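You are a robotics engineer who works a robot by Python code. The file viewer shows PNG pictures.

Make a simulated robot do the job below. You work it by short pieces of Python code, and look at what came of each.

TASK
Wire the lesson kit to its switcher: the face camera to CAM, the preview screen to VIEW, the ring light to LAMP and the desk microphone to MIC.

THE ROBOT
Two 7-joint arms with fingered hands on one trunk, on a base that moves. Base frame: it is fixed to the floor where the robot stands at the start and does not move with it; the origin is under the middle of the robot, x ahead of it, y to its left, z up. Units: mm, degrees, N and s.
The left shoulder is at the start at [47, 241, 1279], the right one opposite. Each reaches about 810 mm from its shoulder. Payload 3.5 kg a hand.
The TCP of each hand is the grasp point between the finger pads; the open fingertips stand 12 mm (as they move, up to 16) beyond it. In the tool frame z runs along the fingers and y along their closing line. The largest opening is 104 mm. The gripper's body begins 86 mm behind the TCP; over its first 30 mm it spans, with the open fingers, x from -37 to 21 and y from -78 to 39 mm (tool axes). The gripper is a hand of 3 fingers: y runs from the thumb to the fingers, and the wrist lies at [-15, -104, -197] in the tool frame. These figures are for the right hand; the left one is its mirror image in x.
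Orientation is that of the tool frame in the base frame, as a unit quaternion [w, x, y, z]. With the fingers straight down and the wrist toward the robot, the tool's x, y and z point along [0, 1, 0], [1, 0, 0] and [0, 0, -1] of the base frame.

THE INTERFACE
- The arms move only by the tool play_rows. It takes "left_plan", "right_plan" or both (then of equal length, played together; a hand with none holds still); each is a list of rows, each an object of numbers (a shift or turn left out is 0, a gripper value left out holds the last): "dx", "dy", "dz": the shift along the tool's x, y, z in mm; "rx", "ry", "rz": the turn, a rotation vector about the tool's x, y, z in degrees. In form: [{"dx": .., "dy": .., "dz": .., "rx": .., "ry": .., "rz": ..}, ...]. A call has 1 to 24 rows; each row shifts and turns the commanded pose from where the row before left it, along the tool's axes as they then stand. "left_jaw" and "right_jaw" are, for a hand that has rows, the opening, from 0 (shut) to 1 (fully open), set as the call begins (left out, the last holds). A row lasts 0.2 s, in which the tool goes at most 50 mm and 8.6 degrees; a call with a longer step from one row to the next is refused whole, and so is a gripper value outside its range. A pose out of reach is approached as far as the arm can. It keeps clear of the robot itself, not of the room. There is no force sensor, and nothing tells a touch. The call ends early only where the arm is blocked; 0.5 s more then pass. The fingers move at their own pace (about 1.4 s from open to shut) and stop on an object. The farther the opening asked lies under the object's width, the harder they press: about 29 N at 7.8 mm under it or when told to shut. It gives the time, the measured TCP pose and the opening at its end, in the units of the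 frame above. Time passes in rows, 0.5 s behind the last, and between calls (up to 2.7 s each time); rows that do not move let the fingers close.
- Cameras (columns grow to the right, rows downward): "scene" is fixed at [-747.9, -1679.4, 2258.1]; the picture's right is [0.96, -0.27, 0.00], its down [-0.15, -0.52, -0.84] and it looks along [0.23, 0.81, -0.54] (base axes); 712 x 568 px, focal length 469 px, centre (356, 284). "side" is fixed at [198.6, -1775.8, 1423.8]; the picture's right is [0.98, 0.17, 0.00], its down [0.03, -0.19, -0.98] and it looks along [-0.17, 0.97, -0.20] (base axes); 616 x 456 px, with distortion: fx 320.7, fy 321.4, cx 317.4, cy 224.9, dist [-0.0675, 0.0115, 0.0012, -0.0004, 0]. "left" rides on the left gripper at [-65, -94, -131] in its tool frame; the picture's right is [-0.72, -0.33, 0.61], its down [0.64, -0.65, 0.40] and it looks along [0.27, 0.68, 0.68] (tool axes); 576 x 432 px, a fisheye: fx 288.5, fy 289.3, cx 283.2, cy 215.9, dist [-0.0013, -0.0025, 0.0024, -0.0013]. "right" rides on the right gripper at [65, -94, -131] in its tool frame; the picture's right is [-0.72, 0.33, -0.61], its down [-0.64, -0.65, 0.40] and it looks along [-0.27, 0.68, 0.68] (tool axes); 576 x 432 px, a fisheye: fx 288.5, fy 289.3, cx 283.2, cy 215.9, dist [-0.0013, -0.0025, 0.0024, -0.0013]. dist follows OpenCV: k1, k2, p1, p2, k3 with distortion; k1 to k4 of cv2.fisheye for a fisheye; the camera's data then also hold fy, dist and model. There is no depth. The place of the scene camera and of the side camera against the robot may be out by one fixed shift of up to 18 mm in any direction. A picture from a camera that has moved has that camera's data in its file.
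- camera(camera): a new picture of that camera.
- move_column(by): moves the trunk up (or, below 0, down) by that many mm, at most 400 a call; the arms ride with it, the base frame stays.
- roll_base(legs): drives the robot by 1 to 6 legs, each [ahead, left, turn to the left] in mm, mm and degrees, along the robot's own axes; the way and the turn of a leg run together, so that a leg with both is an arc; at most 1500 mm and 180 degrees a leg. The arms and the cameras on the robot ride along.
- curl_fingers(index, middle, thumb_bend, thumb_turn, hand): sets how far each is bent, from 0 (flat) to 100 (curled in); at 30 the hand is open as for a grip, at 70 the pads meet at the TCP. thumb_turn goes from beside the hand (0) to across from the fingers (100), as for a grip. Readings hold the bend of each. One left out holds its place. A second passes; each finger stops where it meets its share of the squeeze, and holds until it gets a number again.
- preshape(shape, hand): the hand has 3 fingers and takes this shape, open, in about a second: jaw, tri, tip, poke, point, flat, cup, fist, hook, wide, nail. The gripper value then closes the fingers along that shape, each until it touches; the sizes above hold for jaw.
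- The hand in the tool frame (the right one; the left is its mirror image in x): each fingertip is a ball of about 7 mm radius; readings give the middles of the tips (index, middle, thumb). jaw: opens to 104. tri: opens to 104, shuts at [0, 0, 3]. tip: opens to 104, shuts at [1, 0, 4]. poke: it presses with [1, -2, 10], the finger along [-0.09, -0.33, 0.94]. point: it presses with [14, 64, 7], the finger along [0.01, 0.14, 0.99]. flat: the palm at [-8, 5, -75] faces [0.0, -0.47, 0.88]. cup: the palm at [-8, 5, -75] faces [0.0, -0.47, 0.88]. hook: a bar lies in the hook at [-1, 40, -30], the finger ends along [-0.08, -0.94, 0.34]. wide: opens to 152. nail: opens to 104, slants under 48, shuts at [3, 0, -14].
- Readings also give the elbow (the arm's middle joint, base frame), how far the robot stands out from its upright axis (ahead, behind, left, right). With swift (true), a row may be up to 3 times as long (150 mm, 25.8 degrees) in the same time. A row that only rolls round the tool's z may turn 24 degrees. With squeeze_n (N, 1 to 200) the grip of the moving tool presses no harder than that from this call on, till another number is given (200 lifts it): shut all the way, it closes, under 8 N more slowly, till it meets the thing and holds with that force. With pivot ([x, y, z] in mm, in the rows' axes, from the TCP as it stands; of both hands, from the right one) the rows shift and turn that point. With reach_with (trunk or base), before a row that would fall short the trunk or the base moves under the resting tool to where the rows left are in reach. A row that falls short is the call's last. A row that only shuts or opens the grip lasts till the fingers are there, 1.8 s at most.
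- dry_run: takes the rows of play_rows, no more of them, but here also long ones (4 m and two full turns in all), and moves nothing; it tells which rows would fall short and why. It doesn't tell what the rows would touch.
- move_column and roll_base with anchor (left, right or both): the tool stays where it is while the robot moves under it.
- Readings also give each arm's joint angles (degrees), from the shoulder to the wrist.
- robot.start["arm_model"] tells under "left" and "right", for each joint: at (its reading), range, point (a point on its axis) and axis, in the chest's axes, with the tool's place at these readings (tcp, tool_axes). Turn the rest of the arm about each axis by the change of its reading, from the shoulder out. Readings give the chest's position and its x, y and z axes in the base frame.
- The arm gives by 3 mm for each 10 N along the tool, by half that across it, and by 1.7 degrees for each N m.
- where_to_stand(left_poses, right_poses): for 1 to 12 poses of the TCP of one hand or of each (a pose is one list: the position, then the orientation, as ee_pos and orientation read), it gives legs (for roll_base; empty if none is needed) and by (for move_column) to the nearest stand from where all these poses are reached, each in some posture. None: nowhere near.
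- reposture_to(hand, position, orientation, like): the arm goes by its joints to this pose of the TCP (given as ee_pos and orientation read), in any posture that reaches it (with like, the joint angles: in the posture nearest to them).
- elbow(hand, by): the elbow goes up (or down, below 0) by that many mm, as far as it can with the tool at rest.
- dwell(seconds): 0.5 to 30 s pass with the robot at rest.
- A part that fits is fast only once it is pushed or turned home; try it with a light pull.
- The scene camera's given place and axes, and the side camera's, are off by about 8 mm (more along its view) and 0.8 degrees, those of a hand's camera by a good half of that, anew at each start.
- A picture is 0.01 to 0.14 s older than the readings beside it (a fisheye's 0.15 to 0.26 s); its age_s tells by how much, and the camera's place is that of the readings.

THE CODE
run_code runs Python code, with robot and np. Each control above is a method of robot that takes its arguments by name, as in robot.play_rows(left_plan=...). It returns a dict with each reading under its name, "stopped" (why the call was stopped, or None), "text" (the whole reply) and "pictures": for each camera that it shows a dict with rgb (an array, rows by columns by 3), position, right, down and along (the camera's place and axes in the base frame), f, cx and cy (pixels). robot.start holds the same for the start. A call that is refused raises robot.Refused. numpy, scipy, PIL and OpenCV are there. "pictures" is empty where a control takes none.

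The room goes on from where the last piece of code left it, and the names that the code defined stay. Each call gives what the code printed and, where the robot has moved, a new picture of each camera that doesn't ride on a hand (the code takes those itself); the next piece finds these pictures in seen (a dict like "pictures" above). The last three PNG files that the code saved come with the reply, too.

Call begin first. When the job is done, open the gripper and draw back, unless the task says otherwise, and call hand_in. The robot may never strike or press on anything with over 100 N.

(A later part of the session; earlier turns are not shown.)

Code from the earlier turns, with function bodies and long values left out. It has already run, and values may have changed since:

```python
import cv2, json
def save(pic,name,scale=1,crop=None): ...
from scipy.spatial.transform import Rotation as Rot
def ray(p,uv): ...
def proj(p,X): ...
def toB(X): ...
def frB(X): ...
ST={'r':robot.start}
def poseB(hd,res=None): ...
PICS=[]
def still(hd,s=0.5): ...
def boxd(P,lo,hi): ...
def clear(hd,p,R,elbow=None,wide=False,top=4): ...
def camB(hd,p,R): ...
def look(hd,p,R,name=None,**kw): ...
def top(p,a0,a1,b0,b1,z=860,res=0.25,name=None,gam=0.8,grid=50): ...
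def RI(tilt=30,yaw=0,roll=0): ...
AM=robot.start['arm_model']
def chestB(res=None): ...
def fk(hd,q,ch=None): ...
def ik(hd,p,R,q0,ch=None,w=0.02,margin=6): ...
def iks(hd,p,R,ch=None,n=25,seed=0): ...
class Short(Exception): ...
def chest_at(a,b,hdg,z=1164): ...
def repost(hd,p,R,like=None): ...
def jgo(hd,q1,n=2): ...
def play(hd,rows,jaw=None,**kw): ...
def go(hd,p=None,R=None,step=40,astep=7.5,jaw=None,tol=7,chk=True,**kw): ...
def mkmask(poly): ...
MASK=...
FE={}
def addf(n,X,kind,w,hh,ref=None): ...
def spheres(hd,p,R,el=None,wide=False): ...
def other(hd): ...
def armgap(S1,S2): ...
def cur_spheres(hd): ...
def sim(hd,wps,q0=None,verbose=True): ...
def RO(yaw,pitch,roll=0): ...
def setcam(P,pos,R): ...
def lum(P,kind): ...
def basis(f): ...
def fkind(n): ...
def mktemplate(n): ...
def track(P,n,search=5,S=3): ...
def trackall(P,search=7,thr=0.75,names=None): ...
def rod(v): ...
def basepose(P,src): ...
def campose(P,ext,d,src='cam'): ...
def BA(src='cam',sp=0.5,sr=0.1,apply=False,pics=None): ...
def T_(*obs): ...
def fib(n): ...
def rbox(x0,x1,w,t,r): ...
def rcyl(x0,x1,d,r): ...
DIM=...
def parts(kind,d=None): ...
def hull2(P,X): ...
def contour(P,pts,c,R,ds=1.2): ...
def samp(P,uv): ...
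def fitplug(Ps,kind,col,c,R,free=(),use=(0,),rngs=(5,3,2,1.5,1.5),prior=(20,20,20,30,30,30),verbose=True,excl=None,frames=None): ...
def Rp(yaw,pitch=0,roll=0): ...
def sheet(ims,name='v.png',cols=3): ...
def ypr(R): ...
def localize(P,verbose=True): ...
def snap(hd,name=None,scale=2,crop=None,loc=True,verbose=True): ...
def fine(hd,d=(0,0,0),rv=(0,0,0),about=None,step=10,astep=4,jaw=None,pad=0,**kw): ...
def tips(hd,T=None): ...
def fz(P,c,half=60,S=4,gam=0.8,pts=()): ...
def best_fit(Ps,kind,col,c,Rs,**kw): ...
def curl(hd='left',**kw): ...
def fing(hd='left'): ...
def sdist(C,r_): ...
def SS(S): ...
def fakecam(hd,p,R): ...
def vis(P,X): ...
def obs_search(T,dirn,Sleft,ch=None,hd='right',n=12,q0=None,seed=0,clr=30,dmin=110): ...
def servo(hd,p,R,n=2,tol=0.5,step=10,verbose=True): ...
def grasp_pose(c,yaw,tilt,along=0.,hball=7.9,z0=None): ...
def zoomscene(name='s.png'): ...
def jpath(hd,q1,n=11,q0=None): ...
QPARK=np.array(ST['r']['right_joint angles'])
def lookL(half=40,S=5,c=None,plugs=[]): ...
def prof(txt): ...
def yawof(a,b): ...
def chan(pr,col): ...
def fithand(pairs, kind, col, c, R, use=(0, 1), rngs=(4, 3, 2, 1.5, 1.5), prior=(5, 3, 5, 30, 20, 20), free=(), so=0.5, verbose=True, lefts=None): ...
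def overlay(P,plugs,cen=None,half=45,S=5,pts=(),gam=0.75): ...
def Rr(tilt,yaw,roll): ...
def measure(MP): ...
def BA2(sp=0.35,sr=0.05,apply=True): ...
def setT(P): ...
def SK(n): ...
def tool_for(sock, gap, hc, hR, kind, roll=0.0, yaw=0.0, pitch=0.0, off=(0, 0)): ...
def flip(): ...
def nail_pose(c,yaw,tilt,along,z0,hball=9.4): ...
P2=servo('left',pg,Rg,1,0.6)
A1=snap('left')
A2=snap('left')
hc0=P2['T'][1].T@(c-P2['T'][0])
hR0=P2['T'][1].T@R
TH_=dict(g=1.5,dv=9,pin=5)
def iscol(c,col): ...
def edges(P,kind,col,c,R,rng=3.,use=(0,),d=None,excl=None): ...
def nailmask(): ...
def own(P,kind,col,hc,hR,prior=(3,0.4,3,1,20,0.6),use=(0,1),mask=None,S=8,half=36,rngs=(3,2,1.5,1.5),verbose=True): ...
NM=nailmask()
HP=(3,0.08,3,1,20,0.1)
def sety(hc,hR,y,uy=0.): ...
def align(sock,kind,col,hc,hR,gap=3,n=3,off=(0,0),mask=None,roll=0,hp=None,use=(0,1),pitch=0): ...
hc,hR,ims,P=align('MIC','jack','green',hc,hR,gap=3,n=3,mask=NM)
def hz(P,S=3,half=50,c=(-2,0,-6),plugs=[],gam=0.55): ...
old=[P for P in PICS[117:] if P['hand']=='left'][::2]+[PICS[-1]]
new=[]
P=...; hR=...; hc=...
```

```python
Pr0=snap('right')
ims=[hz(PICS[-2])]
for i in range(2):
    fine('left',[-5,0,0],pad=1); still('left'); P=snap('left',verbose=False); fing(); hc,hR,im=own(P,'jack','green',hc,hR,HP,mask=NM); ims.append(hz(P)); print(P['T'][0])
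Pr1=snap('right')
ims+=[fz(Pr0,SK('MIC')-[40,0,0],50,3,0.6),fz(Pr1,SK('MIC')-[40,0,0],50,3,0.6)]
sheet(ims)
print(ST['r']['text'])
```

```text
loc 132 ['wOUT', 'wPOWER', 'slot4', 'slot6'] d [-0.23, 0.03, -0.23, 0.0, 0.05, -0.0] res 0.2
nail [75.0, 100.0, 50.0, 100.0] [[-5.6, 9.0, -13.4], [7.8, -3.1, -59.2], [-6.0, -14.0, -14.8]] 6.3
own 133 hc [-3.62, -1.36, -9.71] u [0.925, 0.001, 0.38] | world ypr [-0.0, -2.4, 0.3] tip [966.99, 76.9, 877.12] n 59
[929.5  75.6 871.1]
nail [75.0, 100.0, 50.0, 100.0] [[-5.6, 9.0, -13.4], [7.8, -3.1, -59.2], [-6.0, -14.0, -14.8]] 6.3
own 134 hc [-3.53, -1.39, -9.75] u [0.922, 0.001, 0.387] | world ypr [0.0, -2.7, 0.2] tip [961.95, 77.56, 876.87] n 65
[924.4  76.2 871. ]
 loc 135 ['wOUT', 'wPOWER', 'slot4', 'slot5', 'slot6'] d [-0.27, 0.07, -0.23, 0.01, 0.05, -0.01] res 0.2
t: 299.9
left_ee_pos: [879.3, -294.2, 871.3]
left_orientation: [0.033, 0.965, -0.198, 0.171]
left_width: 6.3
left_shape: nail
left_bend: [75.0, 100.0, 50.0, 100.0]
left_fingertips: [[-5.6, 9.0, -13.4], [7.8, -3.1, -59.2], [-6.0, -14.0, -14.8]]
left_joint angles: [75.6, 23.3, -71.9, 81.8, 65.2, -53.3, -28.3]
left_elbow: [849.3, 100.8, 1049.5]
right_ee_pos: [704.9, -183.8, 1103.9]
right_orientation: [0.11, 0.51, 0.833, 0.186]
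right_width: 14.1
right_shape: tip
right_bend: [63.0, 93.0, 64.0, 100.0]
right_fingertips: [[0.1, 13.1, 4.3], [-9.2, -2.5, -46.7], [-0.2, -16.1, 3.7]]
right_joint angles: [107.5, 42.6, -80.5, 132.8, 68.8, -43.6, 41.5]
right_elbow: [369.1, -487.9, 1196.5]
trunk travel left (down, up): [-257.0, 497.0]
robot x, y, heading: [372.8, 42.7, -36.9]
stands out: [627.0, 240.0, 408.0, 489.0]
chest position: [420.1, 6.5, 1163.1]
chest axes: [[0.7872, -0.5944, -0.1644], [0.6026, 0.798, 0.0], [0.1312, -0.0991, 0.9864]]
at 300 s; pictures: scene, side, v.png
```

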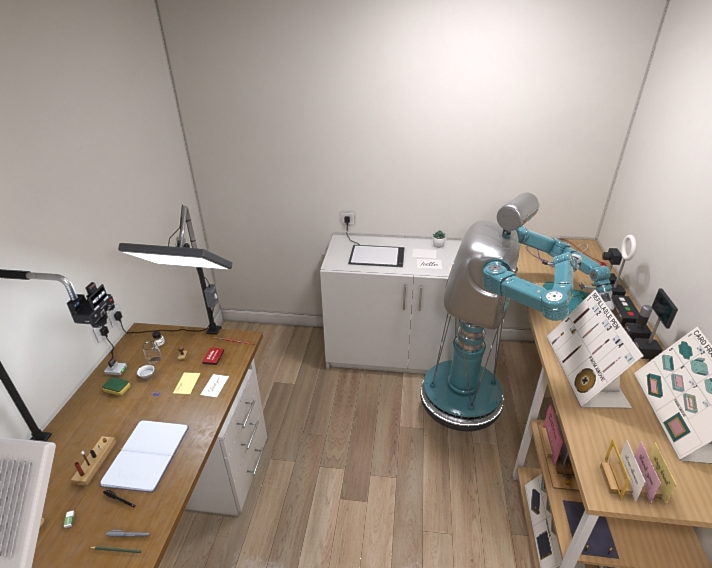

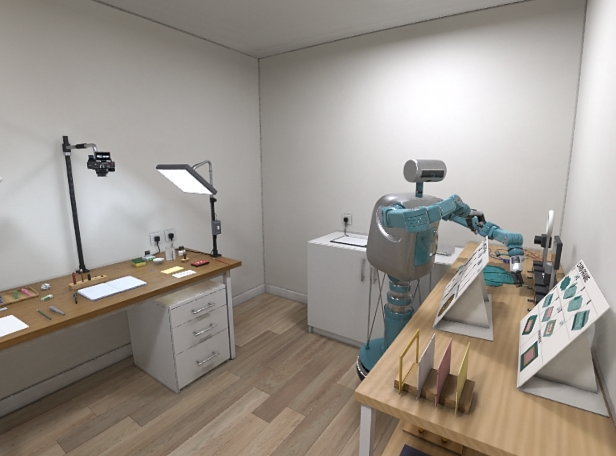

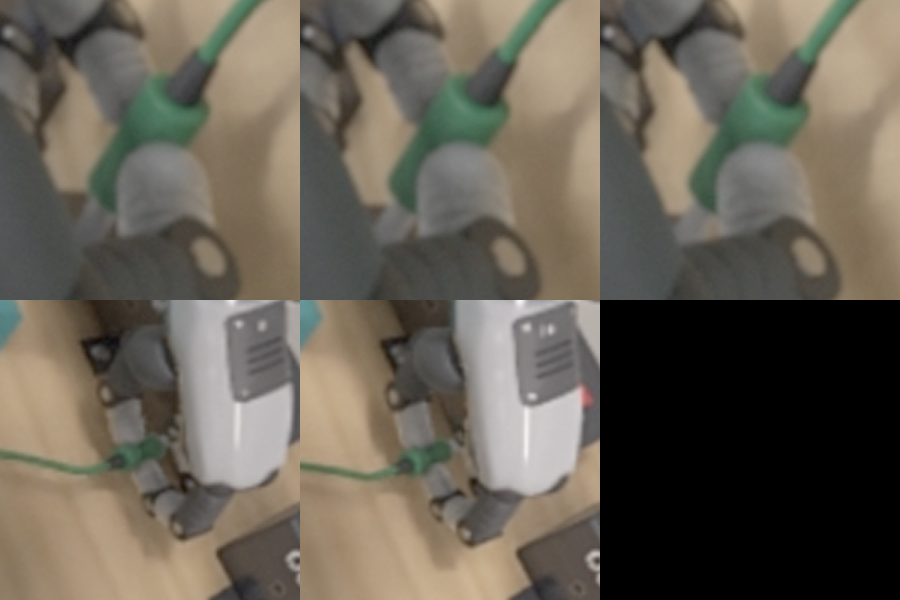

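```python
def feed(sock,kind,col,hc,hR,steps,mask=None,hp=None,use=(0,1),lim=1.2,side=(0,0)):
    ims=[]; P=snap('left',verbose=False); a0=P['T'][0][0]; h0=hc.copy(); u0=hR[:,0].copy(); cmd=0
    for s in steps:
        res=fine('left',[s,side[0],side[1]],step=1.5,pad=1); cmd+=s; P=snap('left',verbose=False)
        hc,hR,im=own(P,kind,col,hc,hR,hp or HP,mask=mask,use=use,verbose=False); ims.append(hz(P))
        tip=P['T'][0]+P['T'][1]@(hc+hR@[DIM[kind]['L']/2+DIM[kind]['PL'],0,0]); lag=cmd-(P['T'][0][0]-a0); slip=-(hc-h0)@u0
        print('cmd',round(cmd,1),'lag',round(lag,2),'slip',round(slip,2),'tip-sock',(tip-SK(sock)).round(2).tolist(),'ypr',ypr(P['T'][1]@hR),'hc',hc.round(2).tolist(),'uz',hR[2,0].round(3),'w',ST['r']['left_width'],len(P['obs']))
        if res['stopped'] or lag+slip>lim: print('resistance'); break
    return hc,hR,ims,P
hc,hR,ims,P=align('MIC','jack','green',hc,hR,gap=4,n=1,mask=NM)
hc,hR,ims,P=align('MIC','jack','green',hc,hR,gap=1.5,n=2,mask=NM)
hc,hR,ims,P=feed('MIC','jack','green',hc,hR,[2,2,2,2],mask=NM,lim=1.5)
sheet(ims,cols=4)
```

```text
moved [10.7, -0.07, 1.18] tip-sock [-4.51, 0.33, 0.24] ypr [-0.1, 0.4, 0.1] hc [-3.6, -1.38, -9.64] uz 0.377 ['wVIEW', 'VIEW', 'btn2', 'btn3']
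moved [3.02, -0.34, -0.24] tip-sock [-0.46, -0.03, -0.86] ypr [-0.1, 0.6, 0.1] hc [-3.54, -1.36, -9.62] uz 0.375 ['wVIEW', 'VIEW', 'btn2', 'btn3']
moved [-1.03, 0.04, 0.85] tip-sock [-2.41, 0.79, 0.53] ypr [-0.1, 0.5, 0.2] hc [-3.63, -1.31, -9.66] uz 0.378 ['wVIEW', 'VIEW', 'btn2', 'btn3']
cmd 2 lag 0.08 slip -0.28 tip-sock [-0.22, -0.24, 1.49] ypr [-0.1, 2.4, 0.1] hc [-3.39, -1.28, -9.51] uz 0.345 w 6.3 4
cmd 4 lag 0.03 slip -0.39 tip-sock [1.9, -0.5, 3.13] ypr [-0.1, 3.2, 0.2] hc [-3.27, -1.27, -9.52] uz 0.332 w 6.3 4
cmd 6 lag 1.4 slip -0.2 tip-sock [2.35, -0.99, 2.18] ypr [-0.2, 3.3, 0.1] hc [-3.49, -1.26, -9.48] uz 0.33 w 6.4 4
cmd 8 lag 2.86 slip 0.56 tip-sock [2.14, -1.46, 1.91] ypr [-0.2, 3.0, 0.1] hc [-4.14, -1.24, -9.89] uz 0.335 w 6.6 4
resistance
at 306 s; pictures: scene, side, v.png
```

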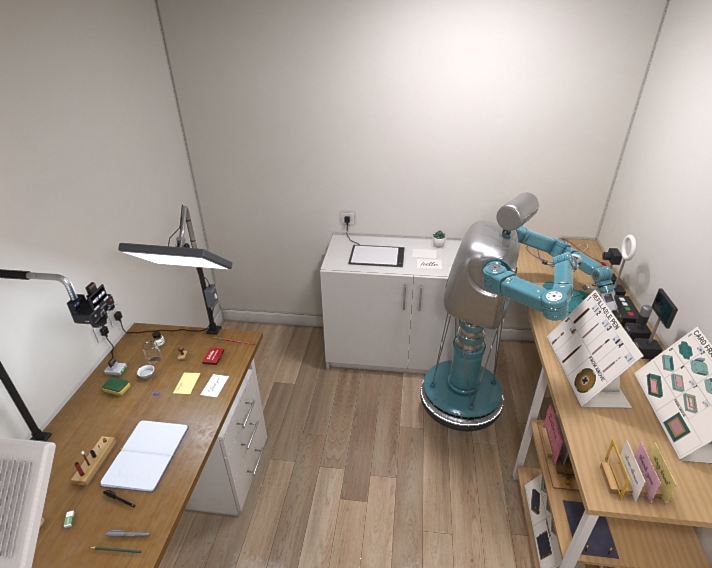

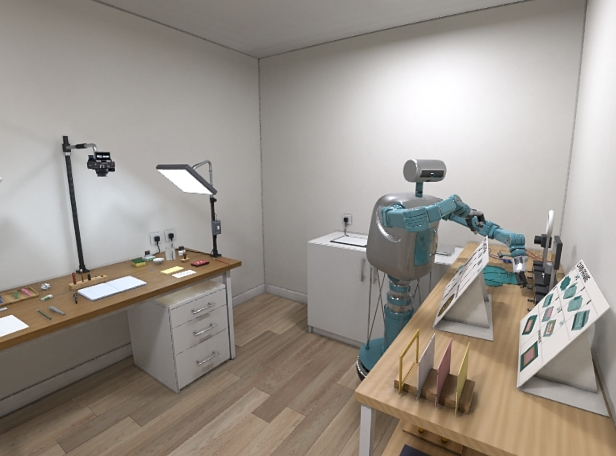

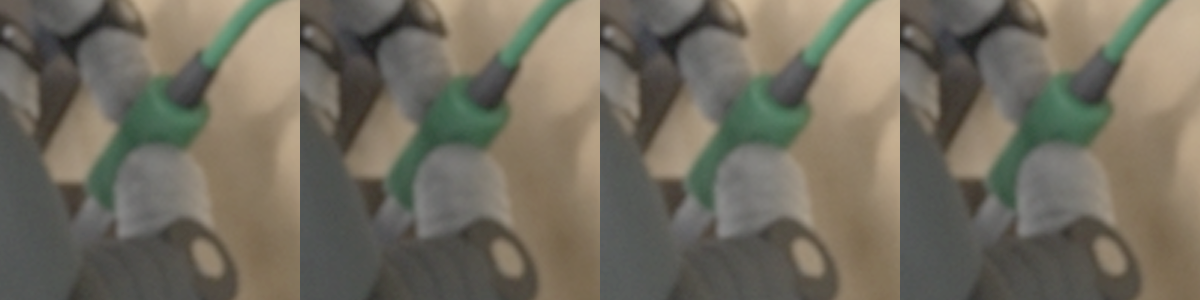

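```python
fine('left',[-9,0,0],step=3,pad=1); P=snap('left'); hc,hR,im=own(P,'jack','green',hc,hR,HP,mask=NM); fing()
el=toB(ST['r']['left_elbow']); pl_,Rl_=poseB('left'); SL=spheres('left',pl_,Rl_,el)+spheres('left',pl_+[35,0,0],Rl_,el)
def pathclr(hd,q0,q1,SO,n=15):
    CL,rL=SS(SO); w=1e9; g=1e9
    for t in np.linspace(0,1,n):
        p,R,pts,_=fk(hd,np.array(q0)+(np.array(q1)-q0)*t); C,r_=SS(spheres(hd,p,R,pts[3])); w=min(w,sdist(C,r_).min()); g=min(g,(np.linalg.norm(C[:,None]-CL[None],axis=2)-r_[:,None]-rL[None]).min())
    return round(w),round(g)
o=obs_search(SK('MIC')-[10,0,0],[-0.3,-0.6,0.75],SL,n=30,clr=55,q0=[112,20,-105,70,70,-50,45],seed=1)+obs_search(SK('MIC')-[10,0,0],[-0.85,-0.35,0.35],SL,n=12,clr=50,q0=[87,27,-102,125,-38,-71,14])
for x in o[:6]+o[30:33]: print(round(x['cost']),x['q'].round(),x['p'].round(),'v',x['v'].round(),round(x['D']),round(x['clr']),round(x['gap']),'path',pathclr('right',QPARK,x['q'],SL))
```

```text
loc 147 ['wVIEW', 'VIEW', 'btn2', 'btn3'] d [0.42, 0.16, -0.04, 0.0, 0.0, 0.04] res 0.1
own 147 hc [-3.38, -1.22, -9.5] u [0.934, 0.001, 0.357] | world ypr [-0.0, 1.8, 0.1] tip [975.34, 77.56, 880.94] n 62
nail [75.0, 100.0, 50.0, 100.0] [[-5.8, 9.0, -14.0], [7.8, -3.1, -59.2], [-5.2, -14.4, -14.1]] 6.6
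201 q [ 121.    5. -123.   60.  113.  -13.  -68.] tcp [1052.   44. 1087.] z [0.87, -0.21, -0.45] el [ 624. -137. 1256.] clr 52 gap 68 v [ -68. -101.  223.] D 254 vis 34
204 q [ 123.    7. -125.   66.   99.  -10.  -53.] tcp [1043.   44. 1094.] z [0.89, -0.2, -0.41] el [ 618. -146. 1266.] clr 53 gap 66 v [ -76. -103.  223.] D 258 vis 33
267 q [ 114.   14. -102.   74.   59.  -29.  -29.] tcp [1029.   34. 1115.] z [0.87, -0.3, -0.39] el [ 617. -181. 1231.] clr 52 gap 74 v [-98. -94. 239.] D 275 vis 34
255 q [  90.   27. -105.  127.  -37.  -75.   16.] tcp [ 836.   60. 1092.] z [0.92, -0.35, 0.2] el [ 586. -243. 1105.] clr 47 gap 44 v [-260.  -54.  111.] D 288 vis 35
256 q [  88.   27. -103.  127.  -38.  -72.   10.] tcp [ 834.   72. 1093.] z [0.92, -0.3, 0.25] el [ 585. -241. 1098.] clr 47 gap 35 v [-259.  -54.  113.] D 287 vis 35
257 q [  90.   27. -106.  127.  -38.  -72.   15.] tcp [ 832.   73. 1086.] z [0.93, -0.29, 0.21] el [ 586. -243. 1107.] clr 48 gap 35 v [-262.  -54.  107.] D 288 vis 34
201 [ 121.    5. -123.   60.  113.  -13.  -68.] [1052.   44. 1087.] v [ -68. -101.  223.] 254 52 68 path (31, -15)
204 [ 123.    7. -125.   66.   99.  -10.  -53.] [1043.   44. 1094.] v [ -76. -103.  223.] 258 53 66 path (29, -12)
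267 [ 114.   14. -102.   74.   59.  -29.  -29.] [1029.   34. 1115.] v [-98. -94. 239.] 275 52 74 path (32, 32)
269 [ 121.   16. -120.   68.   91.  -71.   51.] [ 901. -128.  995.] v [-97. -98. 241.] 278 53 121 path (4, 49)
272 [ 114.    7. -103.   66.   61.  -36.  -27.] [1040.   30. 1098.] v [-91. -76. 237.] 265 53 69 path (48, 24)
278 [ 121.   18. -119.   70.   89.  -70.   49.] [ 901. -133.  998.] v [-105. -104.  243.] 284 54 128 path (5, 53)
255 [  90.   27. -105.  127.  -37.  -75.   16.] [ 836.   60. 1092.] v [-260.  -54.  111.] 288 47 44 path (44, 40)
256 [  88.   27. -103.  127.  -38.  -72.   10.] [ 834.   72. 1093.] v [-259.  -54.  113.] 287 47 35 path (47, 34)
257 [  90.   27. -106.  127.  -38.  -72.   15.] [ 832.   73. 1086.] v [-262.  -54.  107.] 288 48 35 path (46, 34)
at 307 s; pictures: scene, side
```

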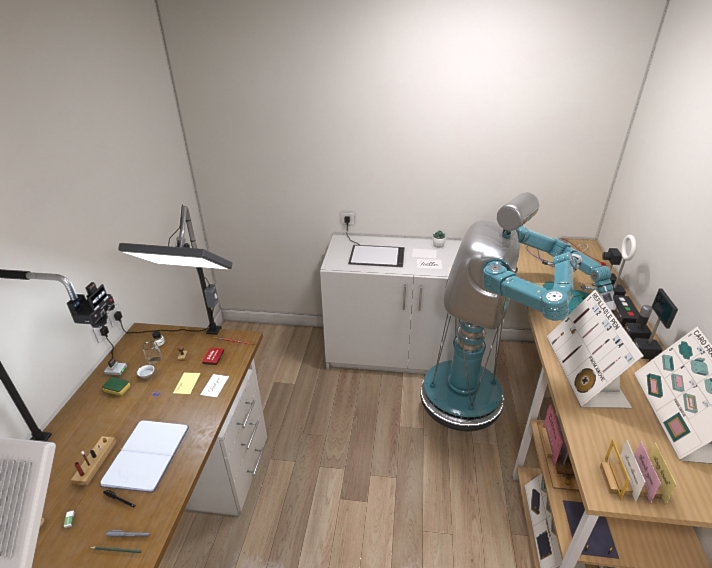

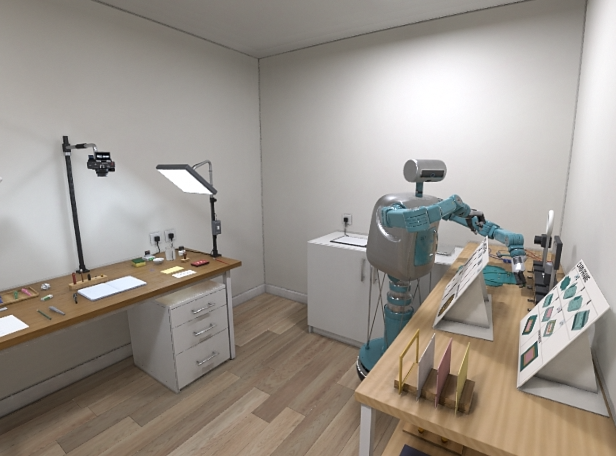

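```python
for i in range(2):
    still('left',0.7); P=snap('left'); hc,hR,im=own(P,'jack','green',hc,hR,HP,mask=NM); print(poseB('left')[0],P['T'][0])
fine('left',[-6,0,0],step=3,pad=1); P=snap('left'); hc,hR,im=own(P,'jack','green',hc,hR,HP,mask=NM); print(poseB('left')[0],P['T'][0]); fing()
print([ (P['id'],P['T'][0].round(1).tolist(),toB(P['tp']).round(1).tolist()) for P in PICS[136:148]])
```

```text
loc 148 ['wVIEW', 'VIEW', 'btn2', 'btn3'] d [-0.04, 0.2, -0.38, 0.01, 0.02, 0.02] res 0.03
own 148 hc [-3.4, -1.21, -9.53] u [0.937, 0.001, 0.351] | world ypr [-0.1, 2.1, 0.1] tip [974.72, 77.4, 880.62] n 65
[937.4  75.1 871.8] [937.3  76.3 871.5]
 loc 149 ['wVIEW', 'VIEW', 'btn2', 'btn3'] d [-0.06, 0.18, -0.34, 0.01, 0.02, 0.02] res 0.04
own 149 hc [-3.36, -1.2, -9.48] u [0.937, 0.001, 0.348] | world ypr [-0.1, 2.2, 0.1] tip [974.73, 77.27, 880.75] n 66
[937.4  75.  871.8] [937.3  76.1 871.6]
 loc 150 ['wVIEW', 'VIEW', 'btn2', 'btn3'] d [0.78, 0.15, 0.67, -0.01, -0.03, 0.04] res 0.08
own 150 hc [-3.33, -1.17, -9.47] u [0.939, 0.001, 0.345] | world ypr [-0.0, 2.5, 0.1] tip [967.81, 77.22, 882.14] n 66
[930.9  75.9 871.7] [930.3  76.1 872.8]
nail [75.0, 100.0, 50.0, 100.0] [[-5.8, 9.0, -14.0], [7.8, -3.1, -59.2], [-5.2, -14.4, -14.1]] 6.6
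[(136, [924.4, 76.2, 871.0], [924.1, 75.3, 871.3]), (137, [934.6, 76.5, 872.2], [935.0, 75.5, 872.3]), (138, [934.6, 76.5, 872.2], [935.0, 75.5, 872.3]), (139, [938.6, 76.1, 871.0], [938.3, 75.5, 870.1]), (140, [938.6, 76.1, 871.0], [938.3, 75.5, 870.1]), (141, [936.7, 77.0, 872.5], [937.3, 76.4, 872.9]), (142, [936.7, 77.0, 872.5], [937.3, 76.4, 872.9]), (143, [938.7, 76.0, 872.0], [939.0, 74.9, 871.6]), (144, [940.7, 75.8, 872.9], [939.9, 76.5, 872.1]), (145, [941.3, 75.4, 872.0], [941.6, 74.7, 872.3]), (146, [941.9, 74.9, 871.9], [941.3, 73.0, 871.4]), (147, [937.9, 76.4, 872.1], [937.5, 75.1, 872.0])]
at 309 s; pictures: scene, side
```

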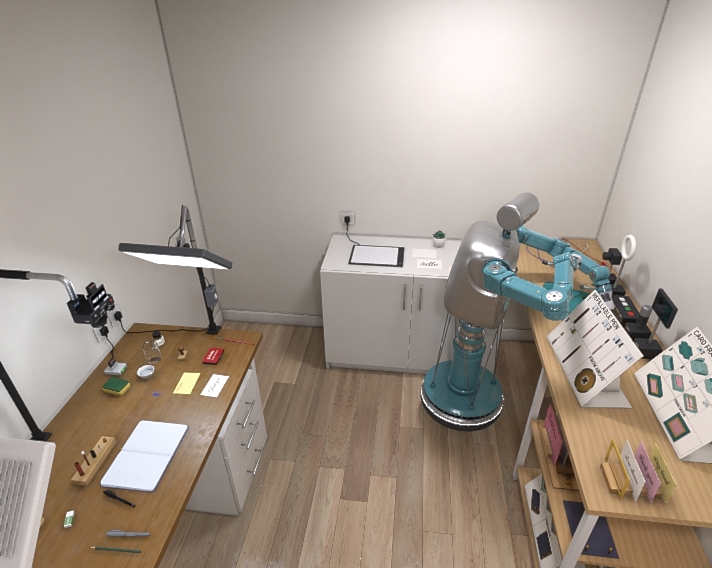

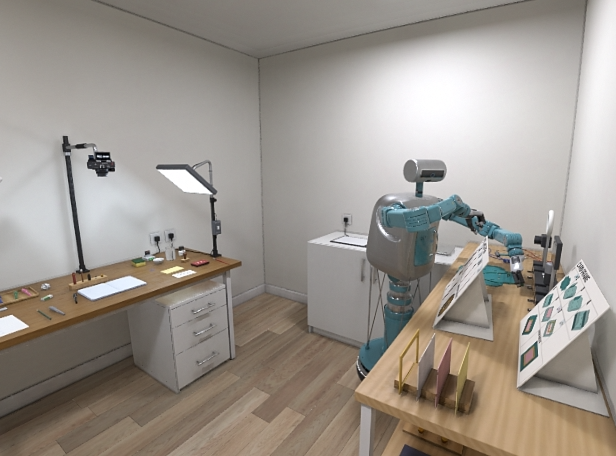

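```python
def plan_via(hd,q0,q1,SO,n=300,seed=0,want=55):
    rs=np.random.RandomState(seed); q0=np.array(q0,float); q1=np.array(q1,float); rg=np.array(AM[hd]['range']); best=(q0+q1)/2
    def sc(qm):
        a=pathclr(hd,q0,qm,SO,8); b=pathclr(hd,qm,q1,SO,8); return min(a[0],b[0],a[1],b[1],want)-0.02*np.linalg.norm(qm-(q0+q1)/2)
    bs=sc(best)
    for i in range(n):
        qm=np.clip(best+rs.randn(7)*(12 if i<n//2 else 5),rg[:,0]+8,rg[:,1]-8); s=sc(qm)
        if s>bs: best,bs=qm,s
    print('via',best.round(),pathclr(hd,q0,best,SO),pathclr(hd,best,q1,SO)); return best
QM=o[2]['q']; qv=plan_via('right',ST['r']['right_joint angles'],QM,SL)
jpath('right',qv,5); jpath('right',QM,5,q0=qv)
```

```text
via [117.  25. -82. 104.  64. -35.  14.] (101, 72) (52, 70)
0.0 [ 719.7  108.  1103.6] [ 532.2 -302.5 1198.4] [('board1_8', (102, 3)), ('board1_7', (112, 3))] gap 107
0.25 [ 761.   116.7 1130.6] [ 547.7 -286.9 1210.6] [('board1_8', (103, 3)), ('board1_7', (119, 3))] gap 79
0.5 [ 799.7  125.4 1159.6] [ 561.3 -269.9 1223.5] [('board1_8', (114, 3)), ('board1_7', (135, 3))] gap 69
0.75 [ 835.4  134.  1190.4] [ 573.1 -251.5 1236.9] [('board1_8', (129, 'fore')), ('board1_7', (147, 'fore'))] gap 79
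1.0 [ 867.8  142.5 1222.8] [ 582.9 -231.9 1250.4] [('board1_8', (138, 'fore')), ('board1_7', (156, 'fore'))] gap 104
0.0 [ 867.8  142.5 1222.8] [ 582.9 -231.9 1250.4] [('board1_8', (138, 'fore')), ('board1_7', (156, 'fore'))] gap 104
0.25 [ 915.4  121.8 1192.9] [ 592.6 -219.4 1246.1] [('board1_8', (109, 1)), ('board1_7', (130, 0))] gap 89
0.5 [ 958.3   96.2 1163.3] [ 601.6 -206.7 1241.3] [('board1_8', (77, 0)), ('board1_7', (94, 0))] gap 94
0.75 [ 996.3   66.5 1136.5] [ 609.7 -193.8 1236.3] [('board1_8', (55, 1)), ('board1_7', (70, 0))] gap 85
1.0 [1029.2   34.  1114.7] [ 616.9 -180.8 1230.9] [('board1_8', (49, 'fore')), ('screen', (54, 9))] gap 92
at 309 s; pictures: none, as the robot has not moved
```

```python
def jlegs(hd,qs,minclr=25):
    for q in qs:
        c_=pathclr(hd,ST['r'][hd+'_joint angles'],q,cur_spheres(other(hd)))
        if min(c_)<minclr: raise Short('path clearance %s'%(c_,))
        p,R,_,_=fk(hd,q); res=repost(hd,p,R,q); pp,RR=poseB(hd)
        print(np.round(q),ST['r'][hd+'_joint angles'],c_,clear(hd,pp,RR,toB(ST['r'][hd+'_elbow']),top=1))
        if res['stopped']: raise Short(res['stopped'])
QV=qv.copy(); jlegs('right',[QV,(QV+QM)/2,QM])
still('left'); Pl=snap('left'); Pr=snap('right','r.png'); hc,hR,im=own(Pl,'jack','green',hc,hR,HP,mask=NM)
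def inworld(P,hc,hR): return P['T'][0]+P['T'][1]@hc,P['T'][1]@hR
sheet([overlay(Pr,[('jack',*inworld(Pl,hc,hR))],cen=SK('MIC')-[25,0,0],half=50,S=6,gam=0.6,pts=[SK('MIC')]),overlay(Pr,[],cen=SK('MIC')-[25,0,0],half=50,S=6,gam=0.6)])
```

```text
[117.  25. -82. 104.  64. -35.  14.] [115.6, 25.0, -80.3, 103.4, 64.0, -36.1, 12.7] (101, 69) [('board1_8', (137, 'fore'))]
[116.  20. -92.  89.  61. -32.  -7.] [114.2, 19.7, -90.3, 89.0, 60.6, -33.0, -8.2] (77, 88) [('board1_8', (76, 1))]
[ 114.   14. -102.   74.   59.  -29.  -29.] [112.6, 14.2, -99.4, 73.9, 58.8, -30.6, -31.2] (52, 84) [('board1_8', (48, 'fore'))]
 loc 151 ['wVIEW', 'VIEW', 'btn2', 'btn3'] d [0.52, 0.15, 0.62, -0.01, -0.03, 0.03] res 0.04
 loc 152 ['wVIEW', 'wMIC', 'btn0'] d [-1.12, 0.05, -0.65, -0.0, 0.07, 0.0] res 0.12
own 151 hc [-3.77, -1.18, -8.8] u [0.917, 0.001, 0.399] | world ypr [-0.0, -0.9, 0.1] tip [967.4, 77.07, 878.49] n 59
at 313 s; pictures: scene, side, r.png, v.png
```

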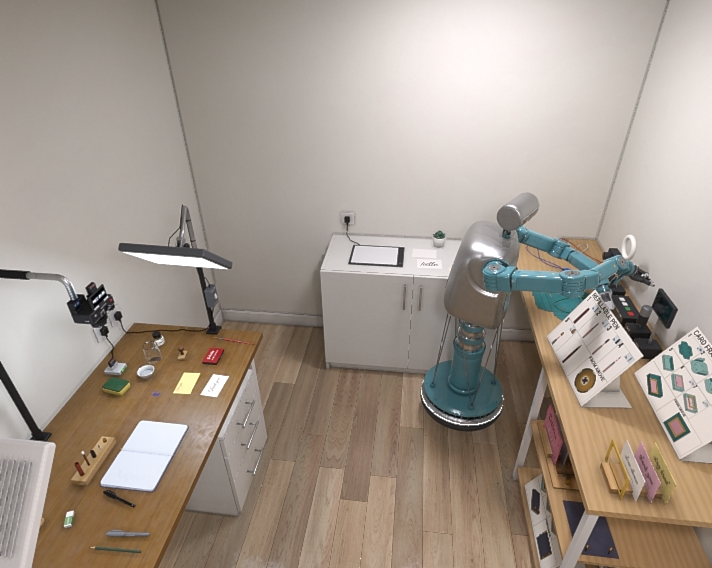

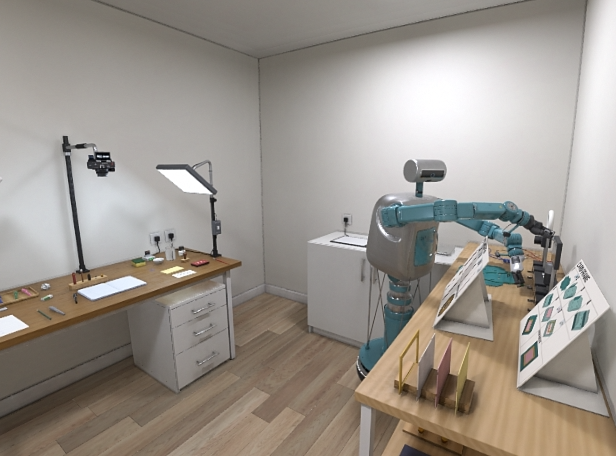

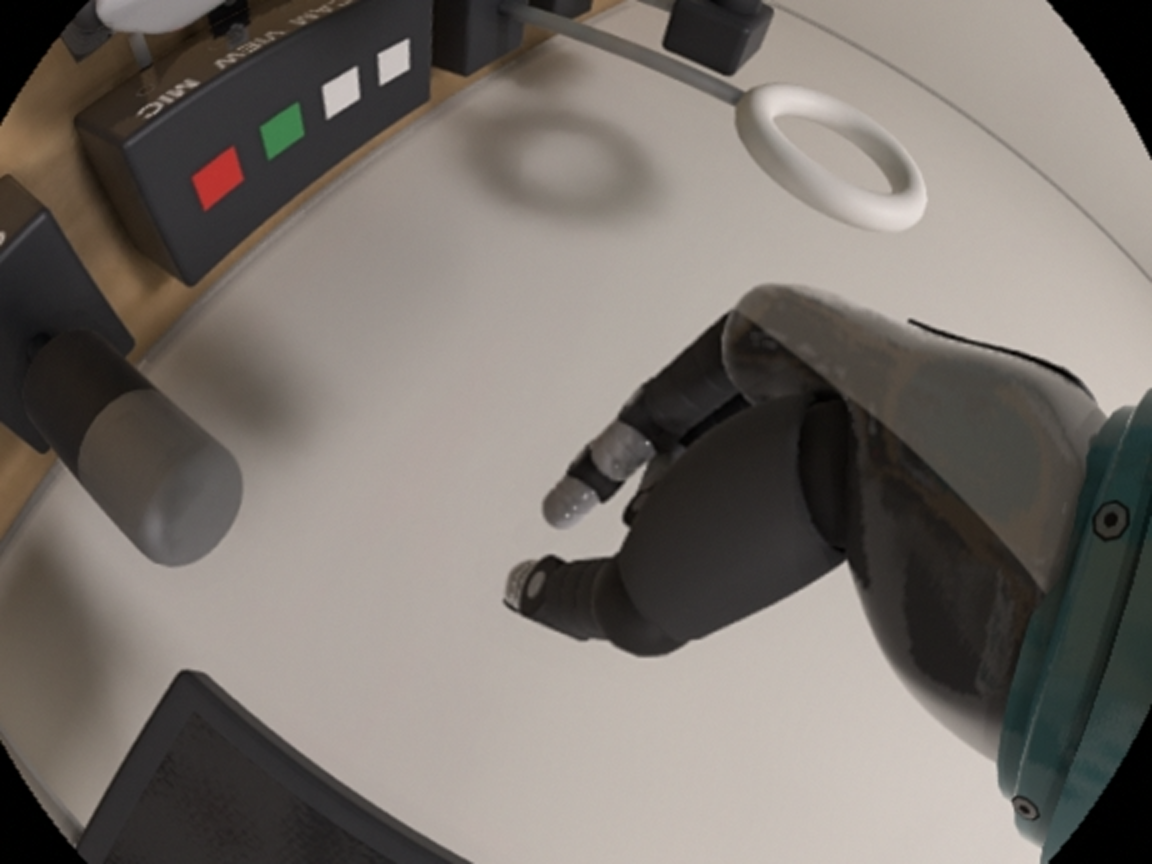

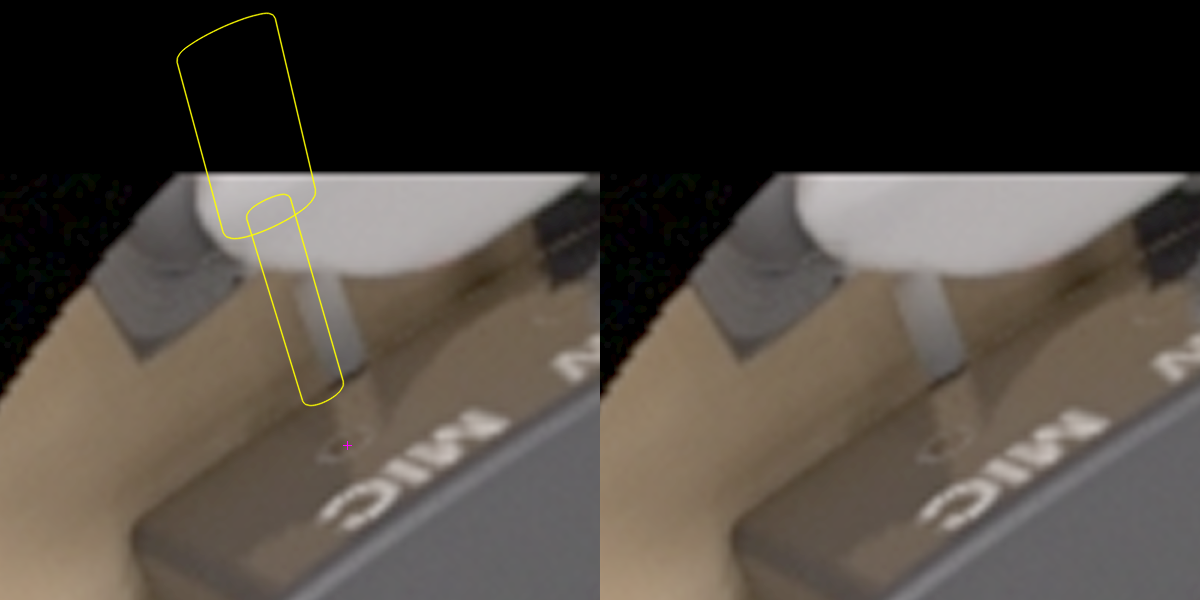

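```python
def handmask(P,Pl,margin=2,skip=()):
    # where the left hand's back hides things in picture P (rough spheres)
    m=np.zeros((432,576),np.uint8); T=Pl['T']; o_=toB(P['position'])
    for c_,r_ in [([15,22,-80],18),([-10,22,-80],16),([12,0,-100],28),([10,22,-55],12),([-6,26,-50],12),([9,14,-38],11),([-5,30,-25],11)]:
        X=T[0]+T[1]@np.array(c_,float); u=proj(P,frB(X)); cv2.circle(m,(int(round(u[0])),int(round(u[1]))),int(288*r_/np.linalg.norm(X-o_)*1.1+margin),1,-1)
    return m
def both(Pl,Prs,kind,col,hc,hR,mask=None,prior=(4,2,4,10,10,6),rngs=(3,2,2,1.5,1.5),usel=(0,1),user=(0,1),show_=True,sock=None,rmask=True):
    Pl['ex']=mask; Prs=Prs if isinstance(Prs,list) else [Prs]
    for Pr in Prs: Pr['ex']=handmask(Pr,Pl) if rmask else None
    Ps=[Pl]+Prs
    c,R,_=fitplug(Ps,kind,col,hc,hR,frames=[Pl['T']]*len(Ps),prior=prior,use=user,rngs=rngs,verbose=False)
    cw,Rw=inworld(Pl,c,R); tip=cw+Rw@[DIM[kind]['L']/2+DIM[kind]['PL'],0,0]; ims=[]; ns=[]
    for P in Ps:
        half,S=(40,6) if P is Pl else (30,8); cen=Pl['T'][0]+Pl['T'][1]@np.array([0,0,-6.]) if P is Pl else tip-Rw[:,0]*8
        im=overlay(P,[(kind,cw,Rw)],cen=cen,half=half,S=S,gam=0.55,pts=[SK(sock)] if sock else []); o_=proj(P,frB(cen))-half; E=edges(P,kind,col,cw,Rw,1.5,user); ns.append(len(E))
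        for e in E:
            u=(e[5]-o_)*S; cv2.circle(im,(int(round(u[0])),int(round(u[1]))),2,(255,0,0),-1)
        ims.append(im)
    print('both t',ST['r']['t'],'hc',c.round(2).tolist(),'u',R[:,0].round(3).tolist(),'| ypr',ypr(Rw),'tip',((tip-SK(sock)) if sock else tip).round(2).tolist(),ns,'w',ST['r']['left_width'])
    return c,R,ims,tip
v=np.array([-65,-94,-131.])-hc; v/=np.linalg.norm(v)
h1=hc+v*2.0; R1=rod([0,0,-3])@hR@rod([0,-2,0])
h1,R1,ims,tip=both(Pl,Pr,'jack','green',h1,R1,NM,sock='MIC'); sheet(ims)
```

```text
both t 313.0 hc [-5.38, -3.7, -12.0] u [0.914, -0.017, 0.406] | ypr [1.0, -1.3, -1.1] tip [-11.65, 2.96, 0.68] [61, 12] w 6.5
at 313 s; pictures: v.png
```

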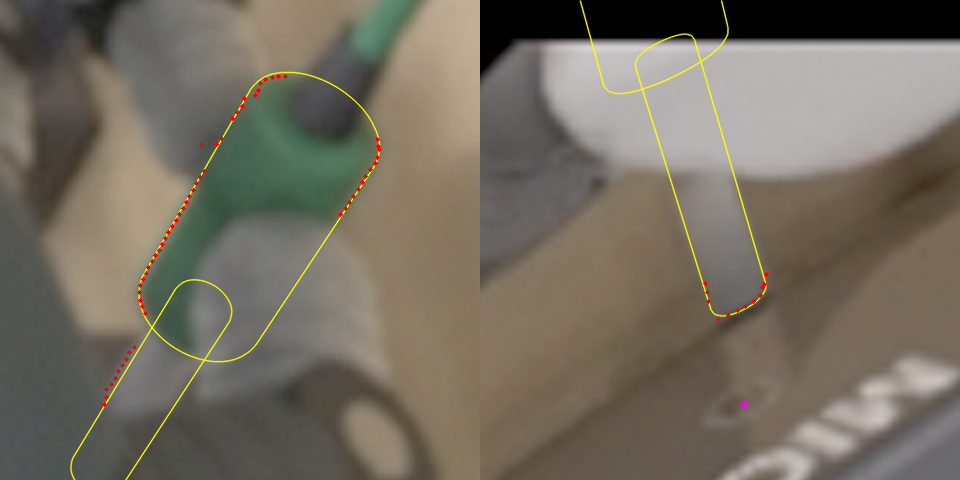

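```python
def fitplug(Ps,kind,col,c,R,free=(),use=(0,),rngs=(5,3,2,1.5,1.5),prior=(20,20,20,30,30,30),verbose=True,excl=None,frames=None,sb=0.6,sg=0.5):
    c=np.array(c,float); R=R.copy(); d=dict(DIM[kind]); c0,R0_=c.copy(),R.copy(); frames=frames or [(np.zeros(3),np.eye(3))]*len(Ps)
    pri=np.array(prior,float).copy(); nf=len(free); nP=len(Ps); B0=np.zeros((nP,2))
    if kind!='hdmi': pri[3]=0.01
    for rng in rngs:
        E=[edges(P,kind,col,fp+fR@c,fR@R,rng,use,d,excl) for P,(fp,fR) in zip(Ps,frames)]; PS=parts(kind,d)
        def f(x):
            dd=dict(d)
            for k,v in zip(free,x[6:6+nf]): dd[k]=d[k]+v
            ps=parts(kind,dd) if free else PS; cc=c+x[:3]; RR=R@rod(x[3:6]); r_=[]; Bs=B0+x[6+nf:].reshape(-1,2)
            for P,e,(fp,fR),b in zip(Ps,E,frames,Bs):
                if not e: continue
                X=np.array([ps[k][i]*(1-t)+ps[k][j]*t for k,i,j,t,n,u in e]); uv=proj(P,frB(fp+(cc+X@RR.T)@fR.T))
                r_.append((((uv-np.array([q[5] for q in e]))*np.array([q[4] for q in e])).sum(1)+b[[q[0] for q in e]])/sg)
            r_+=[(cc-c0)/pri[:3],np.degrees(cv2.Rodrigues(R0_.T@RR)[0].ravel())/pri[3:],x[6:6+nf]/3,Bs.ravel()/sb]
            return np.concatenate(r_)
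        npri=6+nf+2*nP; x=np.zeros(npri); fs=1.5 if rng>2 else 0.7
        for it in range(5):
            r0=f(x); J=np.array([(f(x+1e-3*np.eye(npri)[j])-r0)/1e-3 for j in range(npri)]).T
            w=1/(1+(r0/fs)**2) if it else 1/np.sqrt(1+(r0/fs)**2); w[-npri:]=1; H=J.T@(J*w[:,None]); x=x-np.linalg.solve(H,J.T@(w*r0))
        c=c+x[:3]; R=R@rod(x[3:6]); B0=B0+x[6+nf:].reshape(-1,2)
        for k,v in zip(free,x[6:6+nf]): d[k]+=v
    if verbose:
        sd=np.sqrt(np.diag(np.linalg.inv(H)))[:6]
        print(kind,col,'c',c.round(2).tolist(),'ypr',ypr(R),'n',[len(e) for e in E],'med px',round(float(np.median(abs(r0[:-npri]))*sg),2),'sd',sd.round(2).tolist(),{k:round(float(d[k]),2) for k in free},'bias',B0[:,0].round(1).tolist())
    return c,R,d
def track2(P,n,search=3):
    # socket ring, also at grazing angles and near the picture's rim
    f=FE[n]; sv=(f['w'],f['h'],f['ref']); mk=MASK[P['hand']]
    try:
        f['ref']='x'; MASK[P['hand']]=np.ones_like(mk); f['w'],f['h']=sv[0]-2,sv[1]-2
        return track(P,n,search)
    finally:
        f['w'],f['h'],f['ref']=sv; MASK[P['hand']]=mk
def anchor(P,n,sh=None):
    if sh is None:
        r_=track2(P,n); print('anchor',None if r_ is None else (np.round(r_[2],2).tolist(),round(r_[1],2)))
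        if r_ is None or r_[1]<0.6: return None
        sh=r_[2]
    u=proj(P,frB(SK(n))); D=np.linalg.norm(frB(SK(n))-P['position']); dp=(ray(P,u)-ray(P,u+sh))*D
    P['position']=P['position']+dp; return sh
def handmask(P,Pl,margin=0,skip=()):
    m=np.zeros((432,576),np.uint8); T=Pl['T']; o_=toB(P['position'])
    for c_,r_ in [([14,22,-82],15),([-10,22,-80],14),([12,0,-100],24),([10,22,-55],11),([-6,26,-50],11),([9,14,-38],10),([-5,30,-25],10)]:
        X=T[0]+T[1]@np.array(c_,float); u=proj(P,frB(X)); cv2.circle(m,(int(round(u[0])),int(round(u[1]))),int(288*r_/np.linalg.norm(X-o_)*1.1+margin),1,-1)
    return m
anchor(Pr,'MIC')
h1,R1,ims,tip=both(Pl,Pr,'jack','green',h1,R1,NM,sock='MIC'); sheet(ims)
```

```text
anchor ([-0.35, -0.31], 0.71)
both t 313.0 hc [-5.26, -3.64, -11.9] u [0.917, -0.023, 0.398] | ypr [1.4, -0.8, -1.1] tip [-11.49, 3.17, 1.02] [59, 27] w 6.5
at 313 s; pictures: v.png
```

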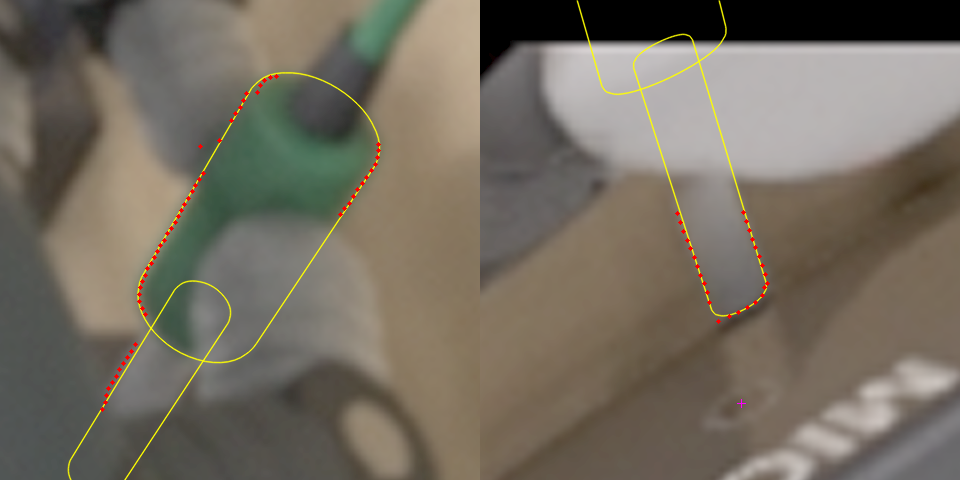

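```python
RSH={'MIC':np.array([-0.35,-0.31])}
def look2(sock,kind,col,hc,hR,mask,**kw):
    Pl=snap('left',verbose=False); Pr=snap('right',verbose=False); anchor(Pr,sock,RSH.get(sock,np.zeros(2)))
    hc,hR,ims,tip=both(Pl,Pr,kind,col,hc,hR,mask,sock=sock,**kw); return hc,hR,ims,tip,Pl,Pr
def correct(sock,hc,hR,tip,Pl,gap,rot=True,gain=1.,off=(0,0),roll=None):
    Rw=Pl['T'][1]@hR; u=Rw[:,0]; rv=np.degrees(np.cross(u,[1,-0.0025,0]))
    if roll is not None: rv=rv+np.array([roll-ypr(Rw)[2],0,0])
    if not rot or np.linalg.norm(rv)<0.9: rv=np.zeros(3)
    d=(SK(sock)+[-gap,off[0],off[1]]-tip)*[1,gain,gain]
    res=fine('left',d,rv,about=tip+(poseB('left')[0]-Pl['T'][0]),step=6,pad=1)
    if res['stopped']: raise Short(res['stopped'])
hc,hR=h1,R1; PRI=(2,0.7,2,10,10,1.5); allims=[]
for gap in(4,2.5):
    correct('MIC',hc,hR,tip,Pl,gap); hc,hR,ims,tip,Pl,Pr=look2('MIC','jack','green',hc,hR,NM,prior=PRI); allims+=ims
sheet(allims,cols=2)
```

```text
both t 313.8 hc [-5.37, -3.95, -12.58] u [0.922, 0.015, 0.387] | ypr [-2.6, 0.9, -0.9] tip [-4.52, -1.32, -0.11] [55, 25] w 6.5
both t 314.6 hc [-5.07, -3.71, -12.13] u [0.926, 0.009, 0.377] | ypr [0.3, 0.5, -1.1] tip [-0.92, -0.3, 0.58] [56, 19] w 6.5
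at 315 s; pictures: scene, side, v.png
```

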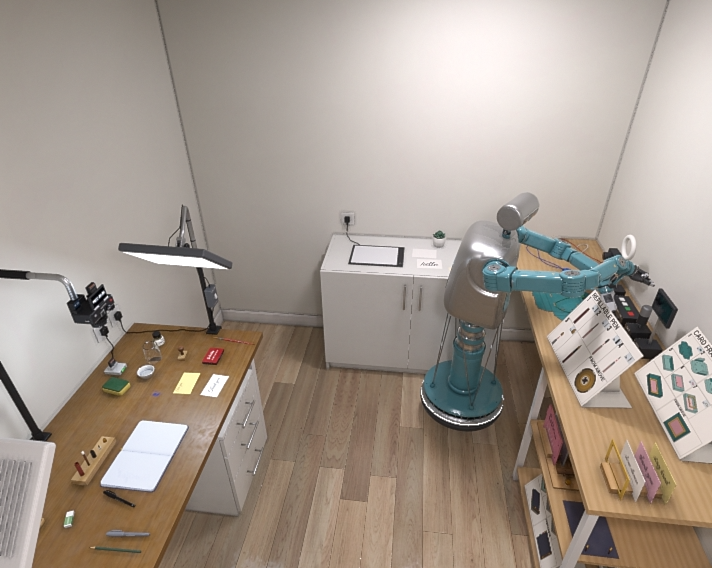

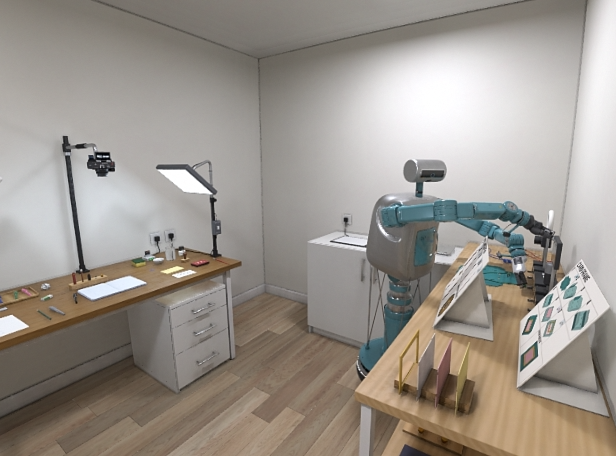

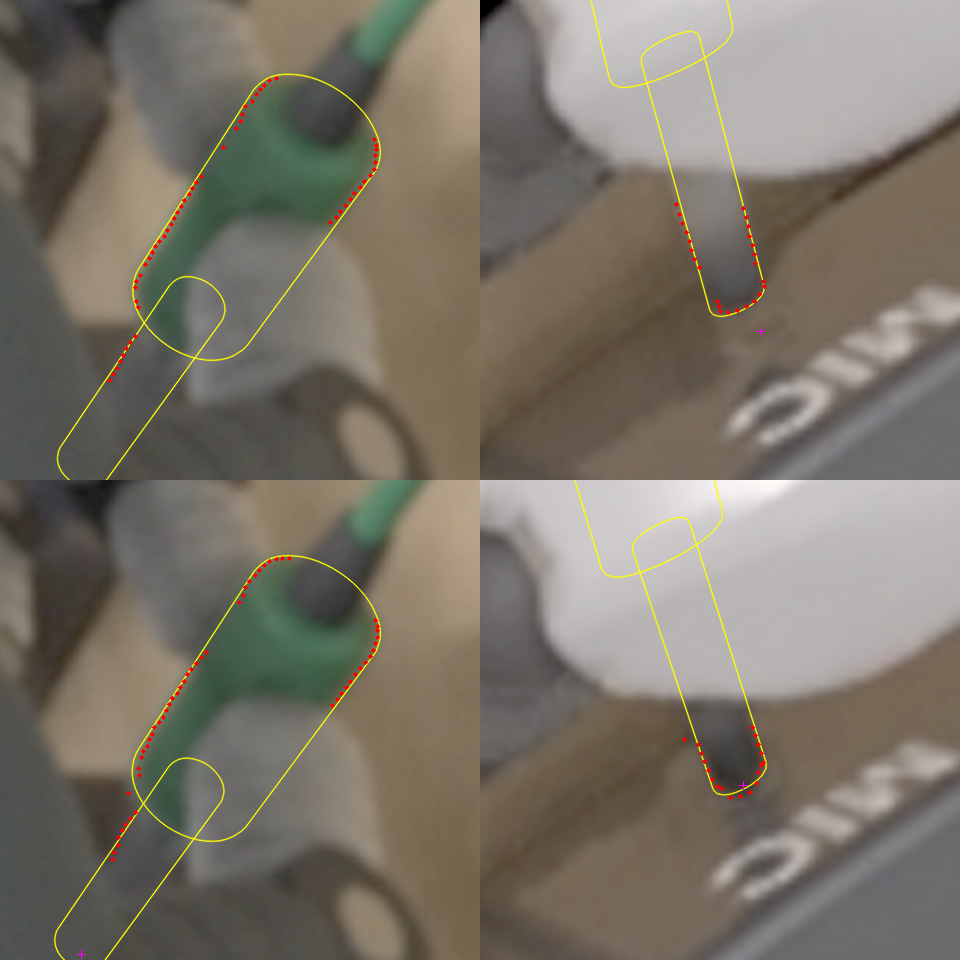

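```python
fine('left',[0.5,0.3,-0.4],pad=0)
hc,hR,ims,P=feed('MIC','jack','green',hc,hR,[1.5,1.5,2,2,3],mask=NM,lim=1.8)
Pr=snap('right',verbose=False)
sheet(ims+[fz(Pr,SK('MIC')-[10,0,0],30,5,0.55)],cols=3)
```

```text
cmd 1.5 lag 0.8 slip -0.05 tip-sock [0.22, -0.14, -0.02] ypr [0.2, -0.5, -1.1] hc [-5.02, -3.71, -12.1] uz 0.393 w 6.5 4
cmd 3.0 lag 0.87 slip -0.14 tip-sock [1.75, 0.32, 0.56] ypr [0.2, 0.2, -1.0] hc [-4.94, -3.71, -12.08] uz 0.382 w 6.5 4
cmd 5.0 lag 0.79 slip 0.3 tip-sock [3.39, 0.09, 0.25] ypr [0.2, 0.1, -1.1] hc [-5.26, -3.71, -12.46] uz 0.383 w 6.4 3
cmd 7.0 lag 1.22 slip 0.22 tip-sock [5.03, 0.38, 0.74] ypr [0.2, -0.1, -1.0] hc [-5.18, -3.71, -12.45] uz 0.386 w 6.4 2
cmd 10.0 lag 0.63 slip 0.26 tip-sock [8.58, -0.21, 1.33] ypr [0.3, 0.6, -1.0] hc [-5.14, -3.71, -12.65] uz 0.376 w 6.4 2
at 318 s; pictures: scene, side, v.png
```

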